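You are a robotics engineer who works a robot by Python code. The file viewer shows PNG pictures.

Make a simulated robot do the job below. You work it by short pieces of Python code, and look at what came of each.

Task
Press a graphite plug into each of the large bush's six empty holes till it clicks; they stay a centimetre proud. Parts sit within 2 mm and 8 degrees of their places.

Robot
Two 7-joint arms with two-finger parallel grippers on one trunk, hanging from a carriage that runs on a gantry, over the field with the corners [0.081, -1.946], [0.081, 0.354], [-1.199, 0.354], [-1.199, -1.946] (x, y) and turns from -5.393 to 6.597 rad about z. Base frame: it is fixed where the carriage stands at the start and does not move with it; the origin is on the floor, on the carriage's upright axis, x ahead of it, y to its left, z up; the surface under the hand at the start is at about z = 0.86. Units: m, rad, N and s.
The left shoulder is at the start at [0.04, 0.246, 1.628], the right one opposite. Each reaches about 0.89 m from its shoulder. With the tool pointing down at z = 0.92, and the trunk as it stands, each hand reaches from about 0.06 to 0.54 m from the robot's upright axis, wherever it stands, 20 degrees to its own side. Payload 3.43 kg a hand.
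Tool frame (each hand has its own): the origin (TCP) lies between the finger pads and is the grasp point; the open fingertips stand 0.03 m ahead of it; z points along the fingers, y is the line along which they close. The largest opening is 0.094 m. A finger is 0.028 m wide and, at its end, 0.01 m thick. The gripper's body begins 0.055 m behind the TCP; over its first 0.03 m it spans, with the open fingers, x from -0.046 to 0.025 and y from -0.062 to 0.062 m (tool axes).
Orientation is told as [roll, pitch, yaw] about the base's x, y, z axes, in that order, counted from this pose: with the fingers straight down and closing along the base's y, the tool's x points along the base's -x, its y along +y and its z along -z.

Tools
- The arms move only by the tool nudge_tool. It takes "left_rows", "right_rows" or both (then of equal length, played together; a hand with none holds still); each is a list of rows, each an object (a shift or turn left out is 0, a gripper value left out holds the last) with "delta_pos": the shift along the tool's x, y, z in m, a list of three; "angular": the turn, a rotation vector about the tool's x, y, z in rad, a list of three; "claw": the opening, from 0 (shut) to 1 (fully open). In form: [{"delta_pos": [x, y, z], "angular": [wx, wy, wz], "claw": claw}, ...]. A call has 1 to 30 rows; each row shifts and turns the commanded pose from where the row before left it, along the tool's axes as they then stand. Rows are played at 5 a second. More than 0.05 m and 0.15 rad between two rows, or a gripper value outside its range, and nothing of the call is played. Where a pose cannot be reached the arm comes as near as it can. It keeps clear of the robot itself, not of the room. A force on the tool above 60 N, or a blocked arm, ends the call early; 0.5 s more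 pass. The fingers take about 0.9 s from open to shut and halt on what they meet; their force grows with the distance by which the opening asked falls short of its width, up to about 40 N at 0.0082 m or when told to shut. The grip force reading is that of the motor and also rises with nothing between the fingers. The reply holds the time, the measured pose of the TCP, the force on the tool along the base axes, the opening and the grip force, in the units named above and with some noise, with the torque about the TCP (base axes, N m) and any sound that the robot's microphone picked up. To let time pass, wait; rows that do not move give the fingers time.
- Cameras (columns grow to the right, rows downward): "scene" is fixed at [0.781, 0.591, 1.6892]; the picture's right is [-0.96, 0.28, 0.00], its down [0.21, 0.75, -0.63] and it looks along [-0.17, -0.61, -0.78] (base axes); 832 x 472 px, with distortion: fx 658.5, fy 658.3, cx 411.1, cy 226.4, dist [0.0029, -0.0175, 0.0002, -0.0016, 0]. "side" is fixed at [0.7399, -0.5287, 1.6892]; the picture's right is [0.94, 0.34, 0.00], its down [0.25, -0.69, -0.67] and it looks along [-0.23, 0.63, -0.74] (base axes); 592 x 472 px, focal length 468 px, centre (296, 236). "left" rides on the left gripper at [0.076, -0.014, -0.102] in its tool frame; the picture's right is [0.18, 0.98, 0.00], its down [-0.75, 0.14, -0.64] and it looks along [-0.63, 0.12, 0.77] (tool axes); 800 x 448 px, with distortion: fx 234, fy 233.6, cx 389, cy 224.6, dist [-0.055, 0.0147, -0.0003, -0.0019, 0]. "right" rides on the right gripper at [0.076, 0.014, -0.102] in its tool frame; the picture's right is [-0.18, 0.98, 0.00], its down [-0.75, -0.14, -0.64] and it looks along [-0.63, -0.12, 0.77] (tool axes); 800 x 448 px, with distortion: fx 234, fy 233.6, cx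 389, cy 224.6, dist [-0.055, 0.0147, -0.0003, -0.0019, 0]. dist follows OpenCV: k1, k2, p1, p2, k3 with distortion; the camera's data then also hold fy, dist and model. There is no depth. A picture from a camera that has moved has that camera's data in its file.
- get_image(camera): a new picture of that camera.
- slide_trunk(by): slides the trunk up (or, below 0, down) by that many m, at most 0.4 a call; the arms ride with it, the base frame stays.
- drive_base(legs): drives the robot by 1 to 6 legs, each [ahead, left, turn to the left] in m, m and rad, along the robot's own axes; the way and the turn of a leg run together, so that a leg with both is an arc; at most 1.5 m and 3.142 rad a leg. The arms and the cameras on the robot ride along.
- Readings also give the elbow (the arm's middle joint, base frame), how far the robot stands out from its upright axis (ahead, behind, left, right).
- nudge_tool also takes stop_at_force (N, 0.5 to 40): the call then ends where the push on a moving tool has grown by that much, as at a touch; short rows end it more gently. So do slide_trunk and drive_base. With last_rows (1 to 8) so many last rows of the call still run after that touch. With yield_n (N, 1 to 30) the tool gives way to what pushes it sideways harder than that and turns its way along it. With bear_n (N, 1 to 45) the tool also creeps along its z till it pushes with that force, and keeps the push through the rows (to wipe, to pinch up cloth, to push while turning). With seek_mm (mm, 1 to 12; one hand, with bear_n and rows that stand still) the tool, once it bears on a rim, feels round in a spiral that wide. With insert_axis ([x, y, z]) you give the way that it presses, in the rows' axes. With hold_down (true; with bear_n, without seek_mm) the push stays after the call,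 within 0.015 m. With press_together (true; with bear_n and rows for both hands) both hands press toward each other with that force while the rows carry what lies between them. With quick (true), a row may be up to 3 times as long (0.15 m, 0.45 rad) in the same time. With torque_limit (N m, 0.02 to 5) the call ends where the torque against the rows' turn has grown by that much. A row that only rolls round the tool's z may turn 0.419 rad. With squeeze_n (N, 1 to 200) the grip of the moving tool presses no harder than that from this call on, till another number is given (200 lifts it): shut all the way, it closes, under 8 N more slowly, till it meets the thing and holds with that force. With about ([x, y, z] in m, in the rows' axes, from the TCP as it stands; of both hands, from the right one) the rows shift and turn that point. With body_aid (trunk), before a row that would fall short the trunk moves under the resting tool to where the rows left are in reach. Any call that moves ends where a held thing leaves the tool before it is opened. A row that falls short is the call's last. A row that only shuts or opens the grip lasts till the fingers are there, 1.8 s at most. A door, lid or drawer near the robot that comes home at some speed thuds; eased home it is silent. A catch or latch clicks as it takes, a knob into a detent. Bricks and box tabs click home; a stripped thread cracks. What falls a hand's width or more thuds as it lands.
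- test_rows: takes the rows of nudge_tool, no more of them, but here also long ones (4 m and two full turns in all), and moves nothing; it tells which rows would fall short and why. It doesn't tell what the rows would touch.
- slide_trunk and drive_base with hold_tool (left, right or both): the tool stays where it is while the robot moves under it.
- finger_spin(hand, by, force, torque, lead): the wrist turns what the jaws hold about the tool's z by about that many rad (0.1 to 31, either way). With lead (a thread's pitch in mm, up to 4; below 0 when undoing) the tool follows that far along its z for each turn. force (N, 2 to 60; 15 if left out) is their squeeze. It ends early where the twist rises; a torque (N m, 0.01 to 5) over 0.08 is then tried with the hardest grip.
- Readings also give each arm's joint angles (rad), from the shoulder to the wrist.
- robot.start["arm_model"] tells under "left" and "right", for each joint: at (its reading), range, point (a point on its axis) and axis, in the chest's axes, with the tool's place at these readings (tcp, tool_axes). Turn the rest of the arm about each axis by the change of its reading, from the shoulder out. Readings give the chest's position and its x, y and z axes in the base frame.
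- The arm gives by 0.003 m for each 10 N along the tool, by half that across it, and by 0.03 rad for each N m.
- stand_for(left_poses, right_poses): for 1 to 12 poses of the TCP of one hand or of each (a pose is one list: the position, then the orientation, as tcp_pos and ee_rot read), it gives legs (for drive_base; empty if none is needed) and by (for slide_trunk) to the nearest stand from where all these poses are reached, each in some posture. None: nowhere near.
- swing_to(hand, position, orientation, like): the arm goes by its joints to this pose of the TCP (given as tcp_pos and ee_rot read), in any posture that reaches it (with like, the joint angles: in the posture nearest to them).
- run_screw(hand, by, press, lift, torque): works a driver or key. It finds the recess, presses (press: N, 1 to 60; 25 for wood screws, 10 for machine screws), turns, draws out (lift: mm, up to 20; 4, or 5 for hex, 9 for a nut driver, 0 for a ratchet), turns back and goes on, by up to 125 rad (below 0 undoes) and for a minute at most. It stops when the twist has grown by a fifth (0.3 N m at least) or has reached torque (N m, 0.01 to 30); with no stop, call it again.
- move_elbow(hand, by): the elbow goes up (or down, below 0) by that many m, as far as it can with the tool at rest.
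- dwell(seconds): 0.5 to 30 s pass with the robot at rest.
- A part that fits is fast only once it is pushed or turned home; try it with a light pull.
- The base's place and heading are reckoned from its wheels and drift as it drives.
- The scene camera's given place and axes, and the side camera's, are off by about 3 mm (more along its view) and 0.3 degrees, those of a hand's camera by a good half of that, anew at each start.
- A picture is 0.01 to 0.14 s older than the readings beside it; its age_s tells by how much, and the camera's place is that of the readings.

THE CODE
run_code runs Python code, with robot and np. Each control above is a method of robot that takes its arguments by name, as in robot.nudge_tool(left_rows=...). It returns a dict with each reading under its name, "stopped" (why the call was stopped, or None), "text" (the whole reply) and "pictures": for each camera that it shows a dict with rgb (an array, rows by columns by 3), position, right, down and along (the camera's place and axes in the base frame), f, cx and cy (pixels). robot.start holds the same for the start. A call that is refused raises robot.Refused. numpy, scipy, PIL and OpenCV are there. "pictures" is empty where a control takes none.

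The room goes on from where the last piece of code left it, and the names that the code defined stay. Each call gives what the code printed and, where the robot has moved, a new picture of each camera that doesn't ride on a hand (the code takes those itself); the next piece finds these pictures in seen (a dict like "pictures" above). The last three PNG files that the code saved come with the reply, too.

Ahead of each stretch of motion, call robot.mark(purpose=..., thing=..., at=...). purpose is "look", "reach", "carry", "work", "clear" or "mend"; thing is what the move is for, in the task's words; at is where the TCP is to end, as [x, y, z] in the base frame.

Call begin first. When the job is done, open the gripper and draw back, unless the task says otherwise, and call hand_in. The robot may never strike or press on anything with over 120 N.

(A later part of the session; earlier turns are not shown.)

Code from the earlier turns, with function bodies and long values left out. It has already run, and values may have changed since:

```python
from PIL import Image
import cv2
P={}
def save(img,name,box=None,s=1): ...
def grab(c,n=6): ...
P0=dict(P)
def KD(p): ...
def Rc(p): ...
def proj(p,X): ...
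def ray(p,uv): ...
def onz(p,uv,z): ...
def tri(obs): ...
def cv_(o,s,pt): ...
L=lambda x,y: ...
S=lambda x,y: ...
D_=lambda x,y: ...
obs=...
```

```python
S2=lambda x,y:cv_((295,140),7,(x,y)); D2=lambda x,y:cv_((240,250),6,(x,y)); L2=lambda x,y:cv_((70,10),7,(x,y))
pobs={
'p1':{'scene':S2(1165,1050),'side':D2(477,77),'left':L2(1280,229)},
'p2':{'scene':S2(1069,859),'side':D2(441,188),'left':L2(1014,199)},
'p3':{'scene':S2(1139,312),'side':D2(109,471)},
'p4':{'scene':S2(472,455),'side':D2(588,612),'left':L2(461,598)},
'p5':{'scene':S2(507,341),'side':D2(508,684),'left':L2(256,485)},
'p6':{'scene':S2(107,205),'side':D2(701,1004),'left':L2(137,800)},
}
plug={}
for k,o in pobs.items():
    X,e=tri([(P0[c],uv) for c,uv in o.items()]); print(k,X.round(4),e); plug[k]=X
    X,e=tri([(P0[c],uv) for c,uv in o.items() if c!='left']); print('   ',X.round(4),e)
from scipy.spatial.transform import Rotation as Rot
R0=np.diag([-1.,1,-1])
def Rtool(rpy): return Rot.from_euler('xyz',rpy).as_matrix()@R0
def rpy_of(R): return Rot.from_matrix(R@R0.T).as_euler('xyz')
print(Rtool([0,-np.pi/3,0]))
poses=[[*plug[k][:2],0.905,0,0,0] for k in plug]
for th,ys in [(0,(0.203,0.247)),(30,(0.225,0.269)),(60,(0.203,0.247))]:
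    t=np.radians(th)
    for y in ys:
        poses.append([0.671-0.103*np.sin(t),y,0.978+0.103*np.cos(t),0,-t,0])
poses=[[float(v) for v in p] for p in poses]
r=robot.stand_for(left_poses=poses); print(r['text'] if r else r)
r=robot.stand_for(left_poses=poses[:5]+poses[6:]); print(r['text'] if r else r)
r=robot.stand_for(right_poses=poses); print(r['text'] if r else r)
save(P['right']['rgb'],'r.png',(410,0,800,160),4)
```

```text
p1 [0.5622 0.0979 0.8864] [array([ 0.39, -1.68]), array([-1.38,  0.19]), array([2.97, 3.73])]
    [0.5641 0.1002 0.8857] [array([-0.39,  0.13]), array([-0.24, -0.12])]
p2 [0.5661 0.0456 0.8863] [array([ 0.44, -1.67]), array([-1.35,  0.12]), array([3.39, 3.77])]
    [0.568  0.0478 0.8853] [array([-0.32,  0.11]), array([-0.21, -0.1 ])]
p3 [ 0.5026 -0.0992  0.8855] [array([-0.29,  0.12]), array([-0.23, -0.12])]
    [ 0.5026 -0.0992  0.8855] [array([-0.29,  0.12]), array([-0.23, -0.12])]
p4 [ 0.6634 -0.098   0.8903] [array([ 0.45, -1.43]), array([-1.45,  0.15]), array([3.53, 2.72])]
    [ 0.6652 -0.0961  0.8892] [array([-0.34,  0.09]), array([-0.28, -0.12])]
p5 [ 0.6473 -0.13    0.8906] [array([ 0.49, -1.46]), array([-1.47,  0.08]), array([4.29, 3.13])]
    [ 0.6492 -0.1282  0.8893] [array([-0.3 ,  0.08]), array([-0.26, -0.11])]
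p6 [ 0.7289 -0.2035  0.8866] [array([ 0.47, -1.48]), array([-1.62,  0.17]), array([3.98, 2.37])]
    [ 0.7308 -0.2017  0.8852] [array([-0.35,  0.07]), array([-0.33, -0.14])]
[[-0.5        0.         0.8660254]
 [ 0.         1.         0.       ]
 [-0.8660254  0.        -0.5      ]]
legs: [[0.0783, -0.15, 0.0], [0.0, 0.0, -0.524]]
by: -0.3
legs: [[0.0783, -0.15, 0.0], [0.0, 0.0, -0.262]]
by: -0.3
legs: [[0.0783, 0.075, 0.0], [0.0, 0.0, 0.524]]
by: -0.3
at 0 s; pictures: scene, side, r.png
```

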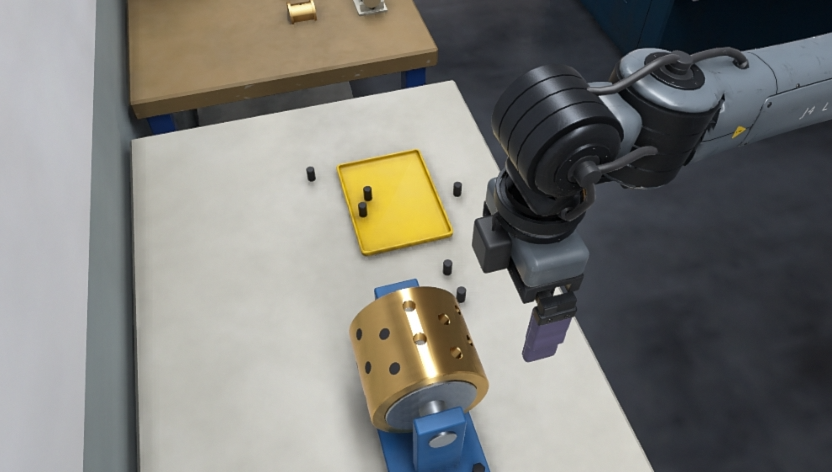

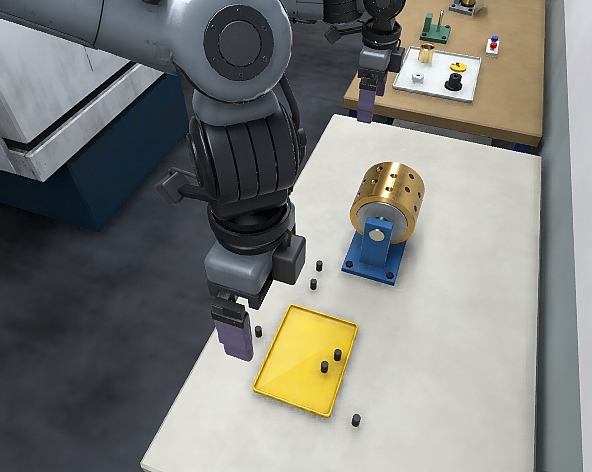

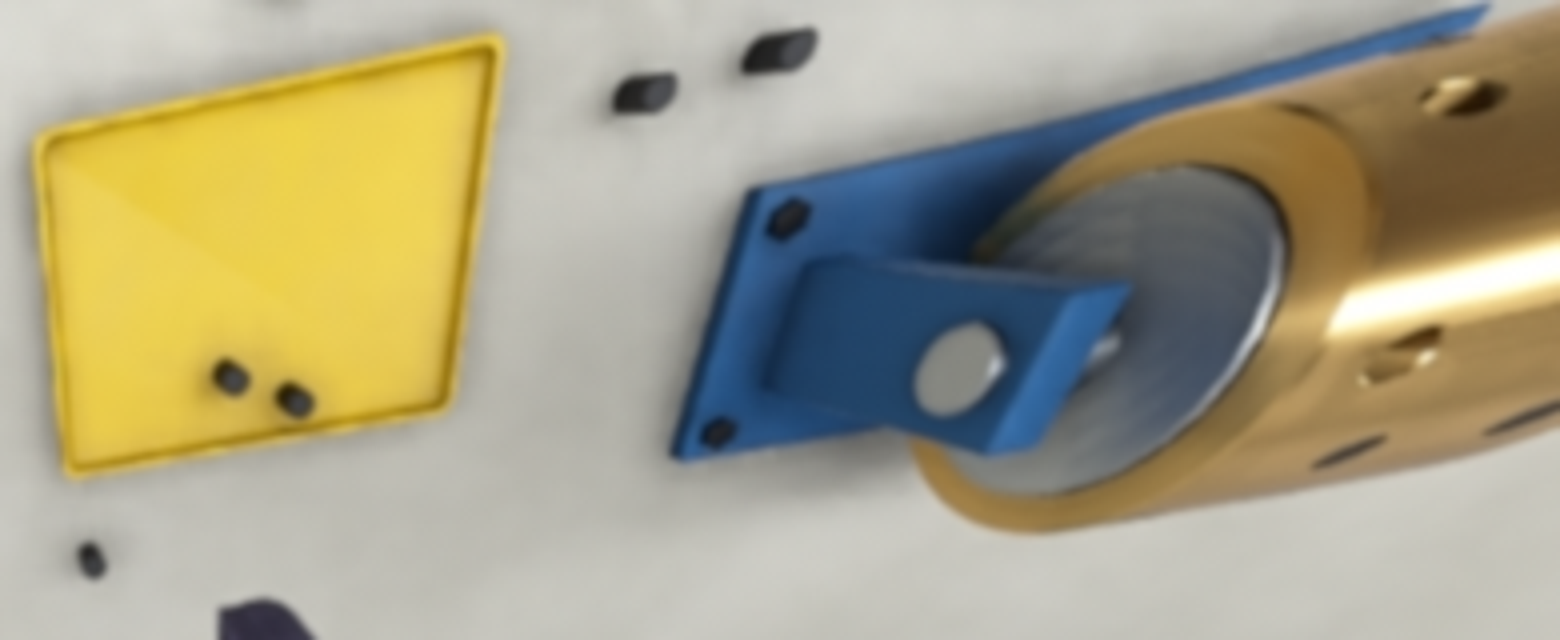

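```python
from scipy.optimize import least_squares
R2=lambda x,y:cv_((410,0),4,(x,y))
pobs['p1']['right']=R2(795,48); pobs['p2']['right']=R2(657,92); pobs['p4']['right']=R2(299,402); pobs['p5']['right']=R2(235,380); pobs['p6']['right']=R2(93,564)
obs['B0']['right']=R2(1465,96); obs['A0']['right']=R2(1402,357)
def pert(p,d):
    q=dict(p); R=Rc(p); q['position']=p['position']+R.T@d[:3]
    R2_=Rot.from_rotvec(d[3:6]).as_matrix().T@R
    q['right'],q['down'],q['along']=R2_; return q
ANG={'Y':-60,'Z':-30,'A':0,'B':30,'C':60,'D':90}
def holepos(b,k,dr=0):
    cx,cy,cz,yaw,roll,r,pitch=b
    t=np.radians(ANG[k[0]])+roll
    s=(-0.75+int(k[1])+(0.5 if k[0] in 'ZBD' else 0))*pitch
    Rz=Rot.from_euler('z',yaw).as_matrix()
    n=Rz@np.array([-np.sin(t),0,np.cos(t)])
    return np.array([cx,cy,cz])+Rz@np.array([0,s,0])+(r+dr)*n,n
cams=['scene','side','left','right']
def res(x):
    b=x[:7]; pl=x[7:19].reshape(6,2); zt,ztray=x[19:21]; dc=x[21:].reshape(4,6)
    Q={c:pert(P0[c],dc[i]) for i,c in enumerate(cams)}
    r=[]
    for k,o in obs.items():
        for c,uv in o.items(): r+=list((proj(Q[c],holepos(b,k)[0])[0]-uv)/0.3)
    for i,(k,o) in enumerate(pobs.items()):
        X=[*pl[i],ztray if k in('p4','p5') else zt]
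        for c,uv in o.items(): r+=list((proj(Q[c],X)[0]-uv)/0.3)
    for i in range(4):
        s=1 if i<2 else 0.6
        r+=list(dc[i]/(s*np.array([.003,.003,.005,.005,.005,.005])))
    return np.array(r)
x0=np.r_[0.671,0.236,0.978,0,0,0.07,0.044,np.array([plug[k][:2] for k in pobs]).ravel(),0.886,0.89,np.zeros(24)]
s=least_squares(res,x0,x_scale=0.001); x=s.x
np.set_printoptions(suppress=True,precision=4,linewidth=150)
sd=np.sqrt(np.diag(np.linalg.inv(s.jac.T@s.jac)))
print(2*s.cost,len(s.fun)-len(x)); print(x[:7],sd[:7]); print(x[7:19].reshape(6,2),x[19:21]); print(x[21:].reshape(4,6))
bush=x[:7].copy(); dcam0=x[21:].reshape(4,6).copy()
for i,k in enumerate(pobs): plug[k]=np.r_[x[7+2*i:9+2*i],x[20] if k in('p4','p5') else x[19]]
AM=robot.start['arm_model']
def fk(q,h='left',elb=False):
    m=AM[h]; R=np.eye(3); t=np.zeros(3)
    for i in range(7):
        a=np.array(m['axis'][i]); a/=np.linalg.norm(a); p=np.array(m['point'][i])
        if i==3: e=R@p+t
        Ri=cv2.Rodrigues(a*(q[i]-m['at'][i]))[0]
        t=t+R@(p-Ri@p); R=R@Ri
    out=(R@np.array(m['tcp'])+t,R@np.array(m['tool_axes']).T)
    return out+(e,) if elb else out
def ik(pos,R,stand,q0,h='left'):
    Rs=Rot.from_euler('z',stand[3]).as_matrix()
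    pc=Rs.T@(pos-np.array(stand[:3])); Rt=Rs.T@R
    rg=np.array(AM[h]['range']); mid=rg.mean(1); hw=(rg[:,1]-rg[:,0])/2
    def f(q):
        p,Rq=fk(q,h); return np.r_[(p-pc)*100,cv2.Rodrigues(Rq@Rt.T)[0].ravel()*30,0.1*((q-mid)/hw)**3,0.02*(q-q0)]
    s=least_squares(f,np.clip(q0,rg[:,0]+1e-3,rg[:,1]-1e-3),bounds=(rg[:,0],rg[:,1]),max_nfev=60)
    q=s.x; return q,np.linalg.norm(s.fun[:6])/100,np.min(np.minimum(q-rg[:,0],rg[:,1]-q))
q0=np.array(AM['left']['at'])
for stand in [(0.078,-0.15,1.328,-0.524),(0.078,-0.25,1.328,0),(0.078,-0.2,1.328,-0.3)]:
    print(stand)
    for k in plug:
        q,e,m=ik(plug[k]+[0,0,0.022],R0,stand,q0); print(k,q.round(2),round(e,4),round(m,2),(fk(q,elb=True)[2][2]+stand[2]).round(3))
    for k in ['A0','A1','B0','B1','C0','C1']:
        h,n=holepos(bush,k)
        q,e,m=ik(h+0.06*n,Rtool([0,-np.radians(ANG[k[0]]),0]),stand,q0); print(k,q.round(2),round(e,4),round(m,2),(fk(q,elb=True)[2][2]+stand[2]).round(3))
```

```text
7448.487957064361 81
[0.671  0.2353 0.982  0.0218 0.0639 0.0694 0.0423] [0.0017 0.0015 0.0023 0.0027 0.0034 0.0003 0.0002]
[[ 0.5632  0.1042]
 [ 0.5673  0.0525]
 [ 0.5045 -0.0931]
 [ 0.6625 -0.0909]
 [ 0.6468 -0.1223]
 [ 0.726  -0.1942]] [0.8979 0.8994]
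[[ 0.0095  0.0011  0.0102  0.0043 -0.0073  0.0053]
 [-0.0008 -0.0031  0.0271  0.001   0.0014 -0.004 ]
 [ 0.0036 -0.0044  0.0052 -0.0162 -0.0079 -0.0059]
 [-0.005   0.0114 -0.0003  0.0225  0.0137  0.0292]]
(0.078, -0.15, 1.328, -0.524)
p1 [-0.17  0.03  0.58  2.11  0.28 -2.01 -0.3 ] 0.0 0.0 0.99
p2 [-0.1  -0.06  0.55  2.12  0.01 -2.   -0.03] 0.0 0.01 0.988
p3 [-0.21  0.15 -0.09  2.2   0.31 -2.    0.36] 0.0 0.01 0.993
p4 [ 0.2   0.12  0.1   1.74  0.26 -1.97  0.16] 0.0 0.04 1.005
p5 [ 0.19  0.11  0.02  1.76  0.28 -1.97  0.23] 0.0 0.04 1.004
p6 [ 0.5   0.07 -0.04  1.33  0.29 -1.84  0.24] 0.0 0.16 1.046
A0 [ 0.22  0.26  0.85  1.94  0.   -2.01 -0.36] 0.1083 0.0 1.018
A1 [ 0.23  0.32  0.93  1.86 -0.   -2.01 -0.44] 0.1035 0.0 1.027
B0 [ 0.35 -0.05  1.22  2.34  0.   -2.01 -0.74] 0.006 0.0 1.013
B1 [ 0.41  0.03  1.32  2.26  0.   -2.01 -0.85] 0.0098 0.0 1.021
C0 [-0.79 -0.01  1.07  2.45 -0.71 -0.53  0.9 ] 0.0 0.06 1.079
C1 [-0.68 -0.02  1.26  2.36 -0.92 -0.44  0.91] 0.0 0.15 1.058
(0.078, -0.25, 1.328, 0)
p1 [ 0.22  0.12  0.14  1.7   0.22 -1.95 -0.37] 0.0 0.06 1.007
p2 [ 0.22  0.1   0.02  1.72  0.25 -1.96 -0.27] 0.0 0.05 1.006
p3 [ 0.09  0.06 -0.32  1.92  0.22 -1.99  0.12] 0.0 0.01 0.993
p4 [ 0.52 -0.05 -0.24  1.3   0.29 -1.83 -0.05] 0.0 0.17 1.05
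p5 [ 0.49 -0.07 -0.31  1.35  0.33 -1.85 -0.01] 0.0 0.15 1.045
p6 [ 0.87 -0.19 -0.16  0.69 -0.46 -1.58  0.71] 0.0 0.21 1.139
A0 [ 0.8   0.27  0.25  1.25  0.   -2.01 -0.36] 0.0484 0.0 1.124
A1 [ 0.84  0.33  0.28  1.17  0.   -2.01 -0.43] 0.0374 0.0 1.139
B0 [ 0.44  0.1   0.49  1.91  0.4  -1.9  -0.86] 0.0 0.11 1.036
B1 [ 0.5   0.12  0.6   1.82  0.36 -1.89 -0.94] 0.0 0.12 1.047
C0 [-0.08  0.22  0.73  2.08 -1.11 -0.73  0.74] 0.0 0.35 1.001
C1 [ 1.29 -0.31  2.07  2.01 -0.9  -1.66 -1.15] 0.0 0.09 1.223
(0.078, -0.2, 1.328, -0.3)
p1 [-0.02  0.12  0.39  1.96  0.28 -2.   -0.34] 0.0 0.01 0.992
p2 [-0.01  0.09  0.29  1.97  0.2  -2.   -0.17] 0.0 0.01 0.991
p3 [-0.09  0.13 -0.18  2.1   0.27 -2.01  0.24] 0.0 0.0 0.99
p4 [ 0.33  0.08 -0.05  1.59  0.27 -1.93  0.07] 0.0 0.08 1.018
p5 [ 0.31  0.07 -0.13  1.62  0.29 -1.94  0.13] 0.0 0.07 1.016
p6 [ 0.62 -0.04 -0.15  1.15  0.27 -1.77  0.17] 0.0 0.23 1.07
A0 [ 0.44  0.32  0.59  1.68  0.   -2.01 -0.36] 0.0904 0.0 1.052
A1 [ 0.46  0.39  0.65  1.6   0.   -2.01 -0.44] 0.0834 0.0 1.065
B0 [ 0.26  0.11  0.81  2.17  0.36 -2.   -0.83] 0.0 0.01 1.01
B1 [ 0.36  0.12  0.96  2.09  0.25 -2.   -0.9 ] 0.0 0.01 1.022
C0 [-0.49  0.16  0.98  2.32 -0.94 -0.6   0.88] 0.0 0.2 1.029
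C1 [-0.51  0.22  1.07  2.23 -0.99 -0.51  0.9 ] 0.0 0.29 1.037
at 0 s; pictures: none, as the robot has not moved
```

```python
obs['C0']['right']=obs['B0'].pop('right')
s=least_squares(res,x0,x_scale=0.001); x=s.x
sd=np.sqrt(np.diag(np.linalg.inv(s.jac.T@s.jac)))
print(2*s.cost,len(s.fun)-len(x)); print(x[:7],sd[:7]); print(x[7:19].reshape(6,2),x[19:21]); print(x[21:].reshape(4,6))
bush=x[:7].copy(); dcam0=x[21:].reshape(4,6).copy()
for i,k in enumerate(pobs): plug[k]=np.r_[x[7+2*i:9+2*i],x[20] if k in('p4','p5') else x[19]]
import time
t0=time.time()
T={k:(plug[k]+[0,0,0.02],R0) for k in ['p1','p3','p6']}
for k,d in [('A0',0.07),('A1',0.07),('B1',0.04),('C0',0.08),('C1',0.03)]:
    h,n=holepos(bush,k); T[k]=(h+d*n,Rtool([0,-np.radians(ANG[k[0]]),0]))
for hd,y in [(0,-0.25),(0,-0.3),(-0.3,-0.2),(-0.3,-0.28),(-0.52,-0.15),(-0.52,-0.25),(-0.7,-0.15),(-0.7,-0.25)]:
  for z in [1.40,1.45,1.50]:
    stand=(0.078,y,z,hd); o=[]
    for k,(p,R) in T.items():
        q,e,m=ik(p,R,stand,q0); o.append(f"{k}:{m:.2f}" if e<5e-4 else f"{k}:X{e:.3f}")
    print(stand,' '.join(o))
print(time.time()-t0)
```

```text
40.22673490689489 81
[ 0.669   0.2342  0.9771 -0.0023 -0.0063  0.0701  0.0442] [0.0017 0.0015 0.0023 0.0026 0.0029 0.0003 0.0002]
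[[ 0.5607  0.0963]
 [ 0.5648  0.044 ]
 [ 0.4992 -0.1033]
 [ 0.6623 -0.0998]
 [ 0.6463 -0.132 ]
 [ 0.7279 -0.2055]] [0.8826 0.8867]
[[ 0.0017 -0.0022  0.0026 -0.0005 -0.0002 -0.0012]
 [-0.0021  0.0006 -0.0015 -0.0025 -0.003   0.0001]
 [ 0.0009  0.0013  0.0038  0.0013  0.0016  0.0025]
 [-0.0001 -0.0002 -0.0005 -0.002  -0.0002 -0.0025]]
(0.078, -0.25, 1.4, 0) p1:0.29 p3:0.26 p6:X0.008 A0:X0.009 A1:0.01 B1:0.35 C0:0.49 C1:0.45
(0.078, -0.25, 1.45, 0) p1:0.43 p3:0.40 p6:X0.028 A0:0.07 A1:0.11 B1:0.34 C0:0.51 C1:0.52
(0.078, -0.25, 1.5, 0) p1:0.46 p3:0.41 p6:X0.051 A0:0.19 A1:0.23 B1:0.35 C0:0.40 C1:0.47
(0.078, -0.3, 1.4, 0) p1:0.31 p3:0.26 p6:0.22 A0:0.01 A1:0.07 B1:0.37 C0:0.33 C1:0.40
(0.078, -0.3, 1.45, 0) p1:0.44 p3:0.40 p6:X0.018 A0:0.12 A1:0.17 B1:0.43 C0:0.40 C1:0.40
(0.078, -0.3, 1.5, 0) p1:0.47 p3:0.42 p6:X0.041 A0:0.24 A1:0.30 B1:0.42 C0:0.44 C1:0.52
(0.078, -0.2, 1.4, -0.3) p1:0.26 p3:0.26 p6:0.33 A0:X0.049 A1:X0.041 B1:0.21 C0:0.29 C1:0.52
(0.078, -0.2, 1.45, -0.3) p1:0.39 p3:0.40 p6:0.36 A0:X0.017 A1:X0.010 B1:0.32 C0:0.40 C1:0.59
(0.078, -0.2, 1.5, -0.3) p1:0.39 p3:0.39 p6:X0.009 A0:0.06 A1:0.08 B1:0.27 C0:0.50 C1:0.60
(0.078, -0.28, 1.4, -0.3) p1:0.26 p3:0.27 p6:0.41 A0:X0.034 A1:X0.022 B1:0.25 C0:0.46 C1:0.48
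(0.078, -0.28, 1.45, -0.3) p1:0.40 p3:0.38 p6:0.41 A0:X0.003 A1:0.03 B1:0.38 C0:0.53 C1:0.66
(0.078, -0.28, 1.5, -0.3) p1:0.43 p3:0.36 p6:0.42 A0:0.11 A1:0.15 B1:0.46 C0:0.51 C1:0.67
(0.078, -0.15, 1.4, -0.52) p1:0.24 p3:0.27 p6:0.42 A0:X0.065 A1:X0.061 B1:0.18 C0:0.17 C1:0.32
(0.078, -0.15, 1.45, -0.52) p1:0.34 p3:0.41 p6:0.41 A0:X0.033 A1:X0.029 B1:0.31 C0:0.22 C1:0.34
(0.078, -0.15, 1.5, -0.52) p1:0.29 p3:0.37 p6:0.42 A0:0.00 A1:0.02 B1:0.26 C0:0.28 C1:0.43
(0.078, -0.25, 1.4, -0.52) p1:0.24 p3:0.29 p6:0.36 A0:X0.051 A1:X0.041 B1:0.19 C0:0.37 C1:0.44
(0.078, -0.25, 1.45, -0.52) p1:0.37 p3:0.36 p6:0.48 A0:X0.020 A1:X0.010 B1:0.31 C0:0.35 C1:0.46
(0.078, -0.25, 1.5, -0.52) p1:0.33 p3:0.29 p6:0.48 A0:0.05 A1:0.08 B1:0.43 C0:0.38 C1:0.53
(0.078, -0.15, 1.4, -0.7) p1:0.24 p3:0.30 p6:0.35 A0:X0.070 A1:X0.065 B1:0.14 C0:0.09 C1:0.26
(0.078, -0.15, 1.45, -0.7) p1:0.27 p3:0.35 p6:0.48 A0:X0.038 A1:X0.033 B1:0.28 C0:0.03 C1:0.14
(0.078, -0.15, 1.5, -0.7) p1:0.20 p3:0.37 p6:0.48 A0:X0.005 A1:0.00 B1:0.39 C0:0.17 C1:0.09
(0.078, -0.25, 1.4, -0.7) p1:0.24 p3:0.31 p6:0.31 A0:X0.055 A1:X0.044 B1:0.15 C0:0.24 C1:0.27
(0.078, -0.25, 1.45, -0.7) p1:0.33 p3:0.23 p6:0.45 A0:X0.023 A1:X0.013 B1:0.26 C0:0.00 C1:0.12
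(0.078, -0.25, 1.5, -0.7) p1:0.28 p3:0.25 p6:0.51 A0:0.03 A1:0.07 B1:0.39 C0:0.10 C1:0.07
3.672180414199829
at 0 s; pictures: none, as the robot has not moved
```

```python
for hd,y in [(-0.25,-0.33),(-0.3,-0.33),(-0.35,-0.30),(-0.35,-0.33),(-0.35,-0.36),(-0.42,-0.33),(-0.42,-0.36)]:
  for z in [1.49,1.51,1.53]:
    stand=(0.075,y,z,hd); o=[]
    for k,(p,R) in T.items():
        q,e,m=ik(p,R,stand,q0); o.append(f"{k}:{m:.2f}/{q[3]:.2f}" if e<5e-4 else f"{k}:X{e:.3f}")
    print(stand,' '.join(o))
```

```text
(0.075, -0.33, 1.49, -0.25) p1:0.49/1.34 p3:0.36/1.68 p6:0.44/0.57 A0:0.15/1.23 A1:0.20/1.09 B1:0.50/1.45 C0:0.66/1.70 C1:0.54/1.37
(0.075, -0.33, 1.51, -0.25) p1:0.49/1.26 p3:0.36/1.62 p6:0.29/0.33 A0:0.20/1.19 A1:0.25/1.05 B1:0.55/1.41 C0:0.66/1.64 C1:0.58/1.31
(0.075, -0.33, 1.53, -0.25) p1:0.50/1.18 p3:0.36/1.55 p6:X0.009 A0:0.25/1.15 A1:0.31/1.00 B1:0.58/1.36 C0:0.67/1.58 C1:0.64/1.24
(0.075, -0.33, 1.49, -0.3) p1:0.48/1.37 p3:0.33/1.71 p6:0.46/0.70 A0:0.13/1.26 A1:0.19/1.12 B1:0.49/1.47 C0:0.60/1.71 C1:0.59/1.39
(0.075, -0.33, 1.51, -0.3) p1:0.48/1.29 p3:0.36/1.64 p6:0.47/0.54 A0:0.18/1.23 A1:0.24/1.08 B1:0.53/1.43 C0:0.60/1.65 C1:0.62/1.33
(0.075, -0.33, 1.53, -0.3) p1:0.49/1.21 p3:0.53/1.52 p6:X0.001 A0:0.23/1.18 A1:0.29/1.04 B1:0.59/1.36 C0:0.61/1.59 C1:0.64/1.25
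(0.075, -0.3, 1.49, -0.35) p1:0.49/1.41 p3:0.35/1.73 p6:0.46/0.75 A0:0.09/1.37 A1:0.14/1.25 B1:0.46/1.57 C0:0.53/1.79 C1:0.69/1.51
(0.075, -0.3, 1.51, -0.35) p1:0.44/1.37 p3:0.33/1.67 p6:0.52/0.59 A0:0.14/1.34 A1:0.19/1.21 B1:0.51/1.53 C0:0.51/1.74 C1:0.70/1.45
(0.075, -0.3, 1.53, -0.35) p1:0.46/1.29 p3:0.34/1.60 p6:0.36/0.39 A0:0.19/1.30 A1:0.24/1.17 B1:0.54/1.48 C0:0.55/1.68 C1:0.70/1.38
(0.075, -0.33, 1.49, -0.35) p1:0.47/1.39 p3:0.32/1.73 p6:0.48/0.80 A0:0.12/1.29 A1:0.18/1.16 B1:0.47/1.48 C0:0.53/1.71 C1:0.62/1.40
(0.075, -0.33, 1.51, -0.35) p1:0.48/1.32 p3:0.32/1.67 p6:0.49/0.67 A0:0.17/1.25 A1:0.23/1.11 B1:0.52/1.43 C0:0.54/1.66 C1:0.65/1.34
(0.075, -0.33, 1.53, -0.35) p1:0.49/1.24 p3:0.33/1.60 p6:0.46/0.49 A0:0.22/1.22 A1:0.28/1.06 B1:0.57/1.39 C0:0.56/1.59 C1:0.68/1.27
(0.075, -0.36, 1.49, -0.35) p1:0.51/1.33 p3:0.30/1.73 p6:0.51/0.83 A0:0.16/1.20 A1:0.22/1.04 B1:0.49/1.38 C0:0.59/1.61 C1:0.52/1.27
(0.075, -0.36, 1.51, -0.35) p1:0.52/1.26 p3:0.40/1.63 p6:0.52/0.71 A0:0.21/1.16 A1:0.27/1.00 B1:0.53/1.34 C0:0.60/1.56 C1:0.57/1.21
(0.075, -0.36, 1.53, -0.35) p1:0.53/1.18 p3:0.33/1.60 p6:0.51/0.55 A0:0.26/1.12 A1:0.33/0.95 B1:0.58/1.28 C0:0.61/1.50 C1:0.58/1.12
(0.075, -0.33, 1.49, -0.42) p1:0.45/1.42 p3:0.26/1.77 p6:0.51/0.91 A0:0.11/1.33 A1:0.16/1.19 B1:0.45/1.49 C0:0.46/1.71 C1:0.63/1.40
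(0.075, -0.33, 1.51, -0.42) p1:0.46/1.35 p3:0.39/1.67 p6:0.51/0.80 A0:0.16/1.30 A1:0.21/1.14 B1:0.50/1.45 C0:0.49/1.65 C1:0.66/1.34
(0.075, -0.33, 1.53, -0.42) p1:0.47/1.27 p3:0.47/1.59 p6:0.59/0.65 A0:0.20/1.24 A1:0.26/1.10 B1:0.57/1.37 C0:0.52/1.59 C1:0.69/1.27
(0.075, -0.36, 1.49, -0.42) p1:0.50/1.36 p3:0.24/1.77 p6:0.53/0.93 A0:0.14/1.24 A1:0.21/1.07 B1:0.47/1.39 C0:0.53/1.61 C1:0.52/1.26
(0.075, -0.36, 1.51, -0.42) p1:0.51/1.28 p3:0.27/1.70 p6:0.54/0.83 A0:0.19/1.19 A1:0.26/1.03 B1:0.52/1.34 C0:0.57/1.55 C1:0.56/1.20
(0.075, -0.36, 1.53, -0.42) p1:0.52/1.21 p3:0.37/1.61 p6:0.61/0.69 A0:0.24/1.15 A1:0.31/0.98 B1:0.56/1.29 C0:0.60/1.48 C1:0.60/1.13
at 0 s; pictures: none, as the robot has not moved
```

```python
print(robot.get_image(camera='left')['text'])
robot.mark(purpose='reach',thing='graphite plug',at=[0.728,-0.2055,0.905])
r=robot.drive_base(legs=[[0.141,-0.331,-0.4]]); print(r['text'])
V={}
V['d0']=grab('left',4)
if not r['stopped']:
    r=robot.slide_trunk(by=-0.11); print(r['text'])
V['d1']=grab('left',4); last=r
for k in V: print({a:b for a,b in V[k].items() if a in('position','right','down','along','std')})
save(V['d0']['rgb'],'a.png',s=2); save(V['d1']['rgb'],'b.png',s=2)
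```

```text
taken
clock: 2.6
left_tcp_pos: [0.738, -0.309, 1.1928]
left_ee_rot: [0.0, 0.0, -0.401]
left_ft_force: [-0.3, -0.3, -0.1]
left_wrist_torque: [0.05, -0.03, 0.02]
left_grip_width: 0.094
left_grasp_force: 0.0
left_joint angles: [0.52, 0.045, 0.089, 1.225, -0.026, -1.747, -0.073]
left_elbow: [0.3908, -0.2002, 1.3506]
right_tcp_pos: [0.5185, -0.8457, 1.2848]
right_ee_rot: [0.0, -0.001, -0.403]
right_ft_force: [-0.2, -0.3, -0.1]
right_wrist_torque: [0.0, -0.01, -0.01]
right_grip_width: 0.0941
right_grasp_force: 0.0
right_joint angles: [1.712, 0.478, -2.166, 1.164, -1.124, 0.319, 2.292]
right_elbow: [0.2509, -0.8372, 1.6564]
trunk travel left (down, up): [-0.781, 0.0]
robot x, y, heading: [0.0731, -0.3523, -0.4]
stands out: [0.659, 0.094, 0.36, 0.463]
chest position: [0.0729, -0.3497, 1.6283]
chest axes: [[0.9197, -0.3927, 0.0], [0.3927, 0.9197, 0.0], [0.0, 0.0, 1.0]]
clock: 4.5
left_tcp_pos: [0.7371, -0.3095, 1.0822]
left_ee_rot: [0.0, 0.0, -0.401]
left_ft_force: [1.1, 0.3, 0.1]
left_wrist_torque: [0.01, -0.02, 0.01]
left_grip_width: 0.094
left_grasp_force: 0.1
left_joint angles: [0.518, 0.045, 0.084, 1.227, -0.009, -1.747, -0.087]
left_elbow: [0.3941, -0.1998, 1.2416]
right_tcp_pos: [0.5197, -0.8459, 1.1749]
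right_ee_rot: [0.0, -0.001, -0.405]
right_ft_force: [0.1, -0.2, -0.3]
right_wrist_torque: [-0.04, -0.01, 0.01]
right_grip_width: 0.0941
right_grasp_force: 0.1
right_joint angles: [1.712, 0.478, -2.164, 1.164, -1.126, 0.318, 2.292]
right_elbow: [0.2479, -0.8402, 1.5459]
trunk travel left (down, up): [-0.671, 0.11]
robot x, y, heading: [0.0731, -0.3528, -0.4]
stands out: [0.659, 0.094, 0.36, 0.463]
chest position: [0.0725, -0.3499, 1.5184]
chest axes: [[0.9196, -0.3928, 0.0], [0.3928, 0.9196, 0.0], [0.0, 0.0, 1.0]]
{'position': array([ 0.6602, -0.2919,  1.2949]), 'right': array([ 0.2158,  0.9765, -0.0008]), 'down': array([ 0.7494, -0.1652,  0.6412]), 'along': array([ 0.626 , -0.139 , -0.7674]), 'std': np.float64(6.704439078670718)}
{'position': array([ 0.6618, -0.2929,  1.1862]), 'right': array([0.2174, 0.9761, 0.0008]), 'down': array([ 0.748 , -0.1671,  0.6423]), 'along': array([ 0.6271, -0.139 , -0.7665]), 'std': np.float64(9.04176565363263)}
at 4 s; pictures: scene, side, a.png, b.png
```

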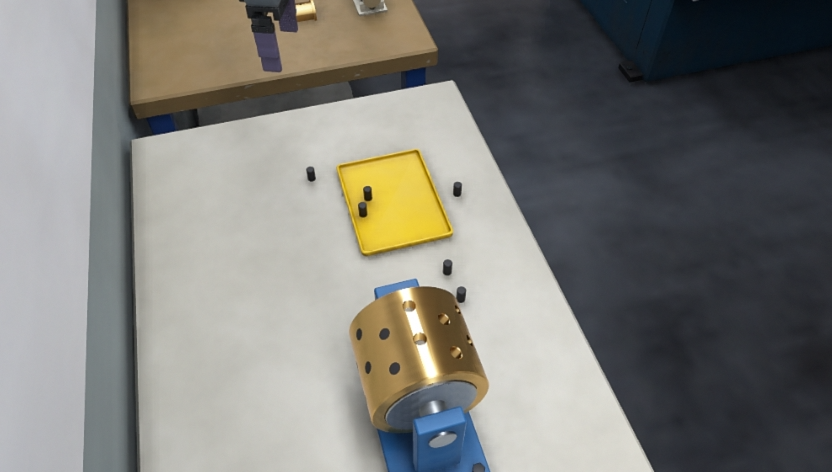

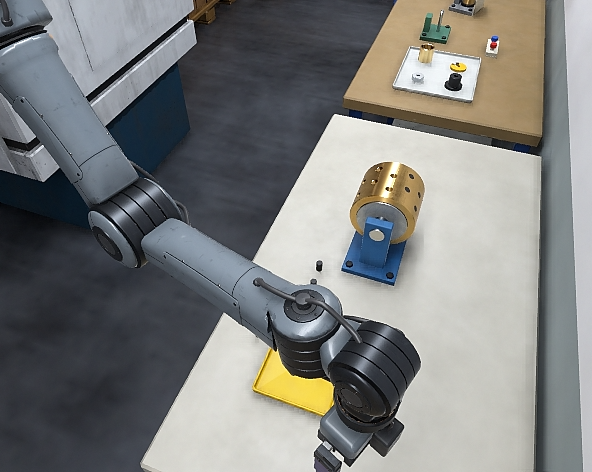

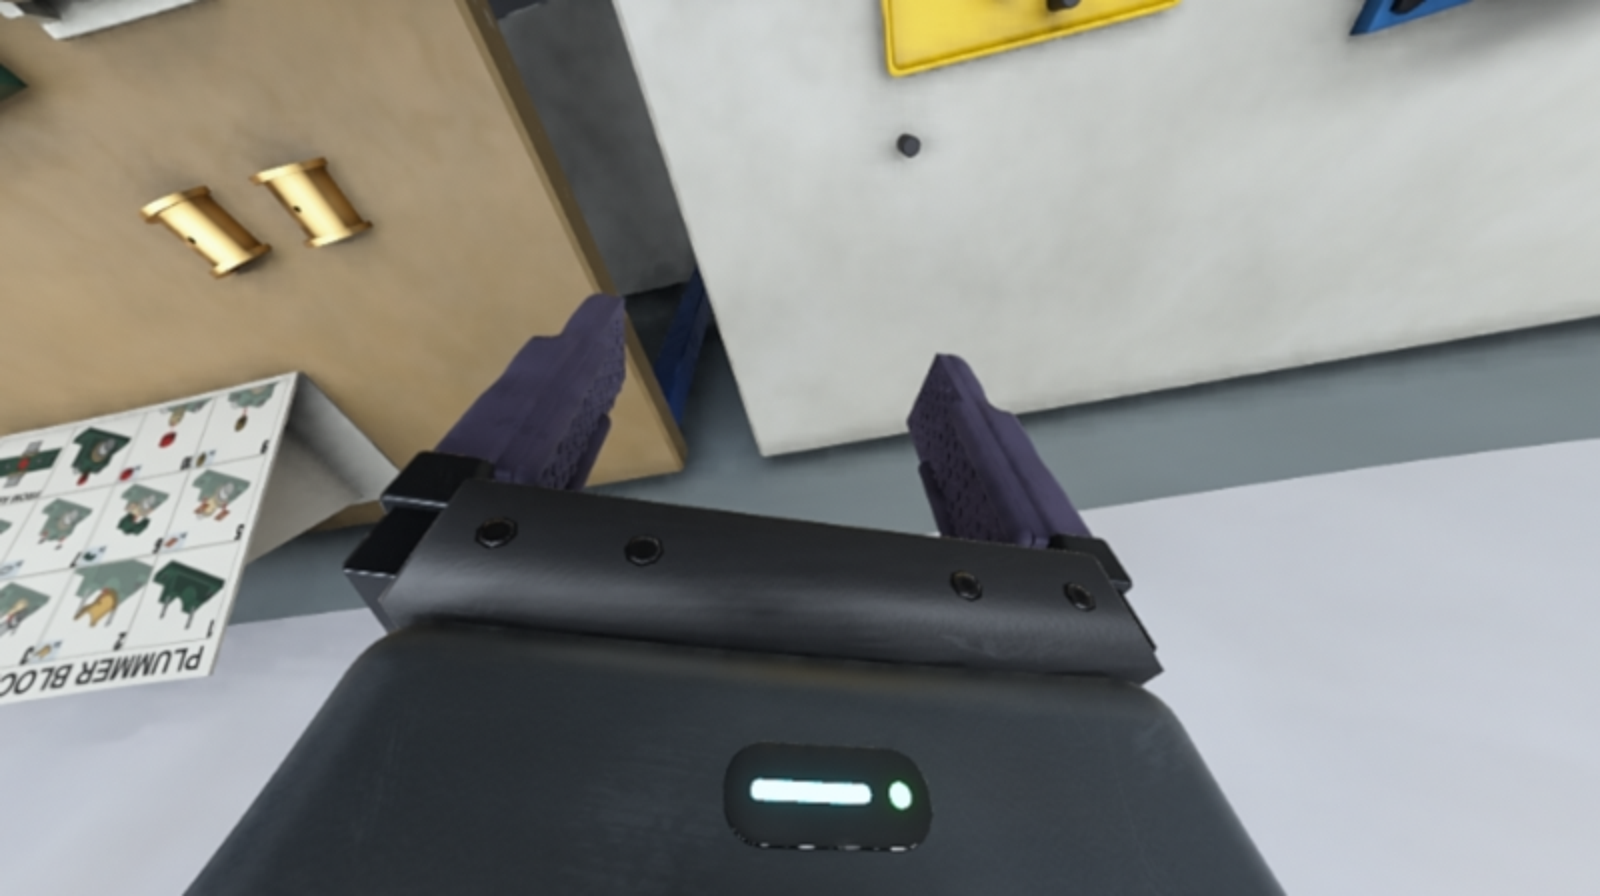

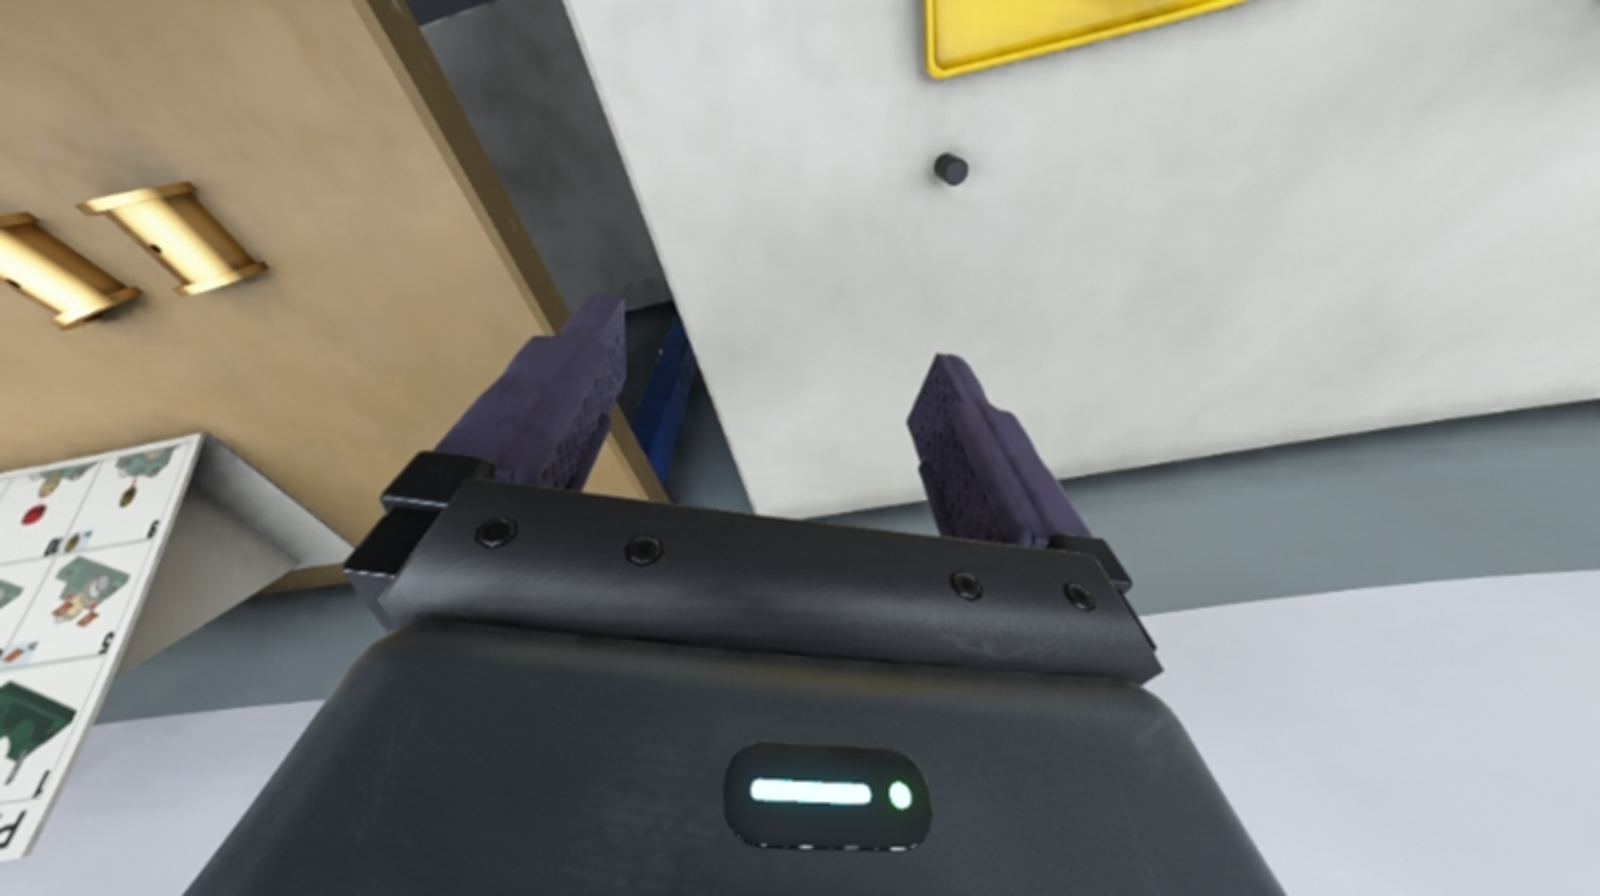

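```python
from scipy.spatial.transform import Slerp
from scipy.interpolate import BSpline
LOG=[]
def pose(r=None):
    r=r or last
    return np.array(r['left_tcp_pos'],float),Rtool(r['left_ee_rot'])
def mkrows(ps,Rs,claws=None,start=None):
    p,R=start or pose(); rows=[]
    for i,(p2,R2) in enumerate(zip(ps,Rs)):
        row={'delta_pos':[float(v) for v in R.T@(p2-p)],'angular':[float(v) for v in Rot.from_matrix(R.T@R2).as_rotvec()]}
        if claws is not None and claws[i] is not None: row['claw']=float(claws[i])
        rows.append(row); p,R=p2,R2
    return rows
def path(ctrl,Rend,step=0.03,astep=0.1,rs=(0,1),nmin=3):
    p,R=pose(); C=np.array([p]+[np.array(c,float) for c in ctrl]); k=min(2,len(C)-1)
    kn=np.r_[[0]*k,np.linspace(0,1,len(C)-k+1),[1]*k]
    D=BSpline(kn,C,k)(np.linspace(0,1,600)); sl=np.r_[0,np.cumsum(np.linalg.norm(np.diff(D,axis=0),axis=1))]
    ang=Rot.from_matrix(R.T@Rend).magnitude()
    n=int(min(30,max(nmin,np.ceil(1.4*sl[-1]/step),np.ceil(1.4*ang/astep/(rs[1]-rs[0])))))
    u=np.arange(1,n+1)/n; u=0.3*u+0.7*(0.5-0.5*np.cos(np.pi*u))
    ps=np.array([np.interp(u*sl[-1],sl,D[:,j]) for j in range(3)]).T
    Rs=Slerp([0,1],Rot.from_matrix([R,Rend]))(np.clip((u-rs[0])/(rs[1]-rs[0]),0,1)).as_matrix()
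    return ps,Rs
def brief(r):
    print(' | '.join(l for l in r['text'].split('\n') if not l.startswith(('right_','stands','chest axes','robot x','trunk tr','left_elbow'))).replace('left_',''))
def nudge(rows,**kw):
    global last
    r=robot.nudge_tool(left_rows=rows,**kw); last=r; LOG.append({k:v for k,v in r.items() if k!='pictures'}); brief(r); return r
def view(name,n=4):
    p=grab('left',n); p['tcp'],p['Rt']=pose(); p['w']=last['left_grip_width']; p['q']=last['left_joint angles']; V[name]=p
    return p
V['d1']['tcp'],V['d1']['Rt']=pose()
V['d0']['tcp'],V['d0']['Rt']=np.array([0.738,-0.309,1.1928]),Rtool([0,0,-0.401])
print(onz(V['d0'],(455,73),0.883),onz(V['d1'],(477.5,85.5),0.883))
tgt=np.array([0.728,-0.2065,0.94])
ps,Rs=path([tgt+[0,0,0.05],tgt],Rtool([0,0,0]))
rows=mkrows(ps,Rs,[0.38]*len(ps))
t=robot.test_rows(left_rows=rows); print(t['text'],t.keys())
```

```text
[ 0.7256 -0.2041  0.883 ] [ 0.7284 -0.2031  0.883 ]
every row is in reach dict_keys(['stopped', 'text', 'every row is in reach', 'pictures'])
at 4 s; pictures: scene, side
```

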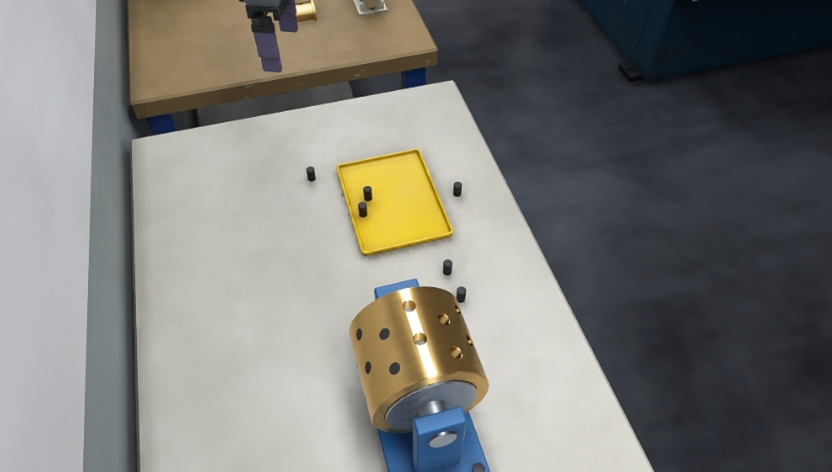

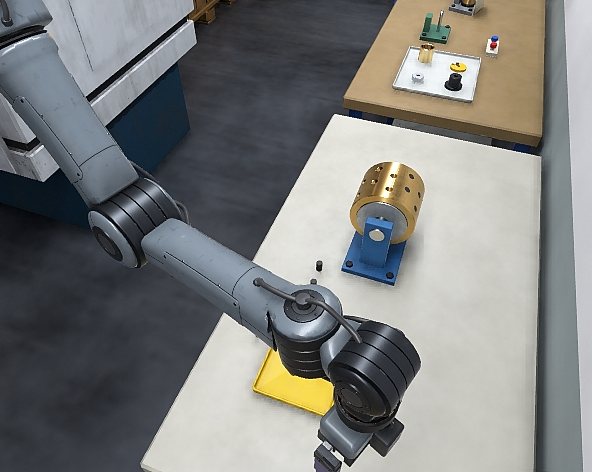

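```python
tgt=np.array([0.728,-0.2045,0.935])
ps,Rs=path([tgt+[0,0,0.05],tgt],Rtool([0,0,0]))
robot.mark(purpose='reach',thing='graphite plug',at=[0.728,-0.2045,0.905])
nudge(mkrows(ps,Rs,[0.38]*len(ps)))
print(last['pictures'].keys())
p=view('p6a'); print(p['Rt'].T@(p['position']-p['tcp']), Rc(p)@p['Rt'])
for k in ['d0','d1']: q=V[k]; print(q['Rt'].T@(q['position']-q['tcp']), Rc(q)@q['Rt'])
save(p['rgb'],'a.png',(300,90,490,260),7)
sc=grab('scene',3); save(sc['rgb'],'s.png',(270,100,350,200),10)
save(V['d1']['rgb'],'b.png',(260,130,520,280),6)
```

```text
clock: 6.7 | tcp_pos: [0.7275, -0.204, 0.9357] | ee_rot: [0.0, 0.002, -0.006] | ft_force: [0.0, -0.2, 0.1] | wrist_torque: [0.01, 0.02, 0.02] | grip_width: 0.0354 | grasp_force: 0.1 | joint angles: [0.445, 0.106, 0.262, 0.913, 0.098, -1.37, 0.021] | left joints allow a turn about the tool's z of: [5.76, -5.236] | chest position: [0.0724, -0.3499, 1.5184]
dict_keys([])
[ 0.078  -0.0153 -0.1029] [[ 0.1841  0.9829 -0.0011]
 [-0.7532  0.1403 -0.6426]
 [-0.6315  0.1192  0.7662]]
[ 0.0783 -0.0146 -0.1021] [[ 0.1824  0.9832  0.0008]
 [-0.7544  0.1405 -0.6412]
 [-0.6306  0.1164  0.7674]]
[ 0.0758 -0.0141 -0.104 ] [[ 0.1809  0.9835 -0.0008]
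 [-0.7539  0.1381 -0.6423]
 [-0.6316  0.1168  0.7665]]
at 7 s; pictures: scene, side, a.png, s.png, b.png
```

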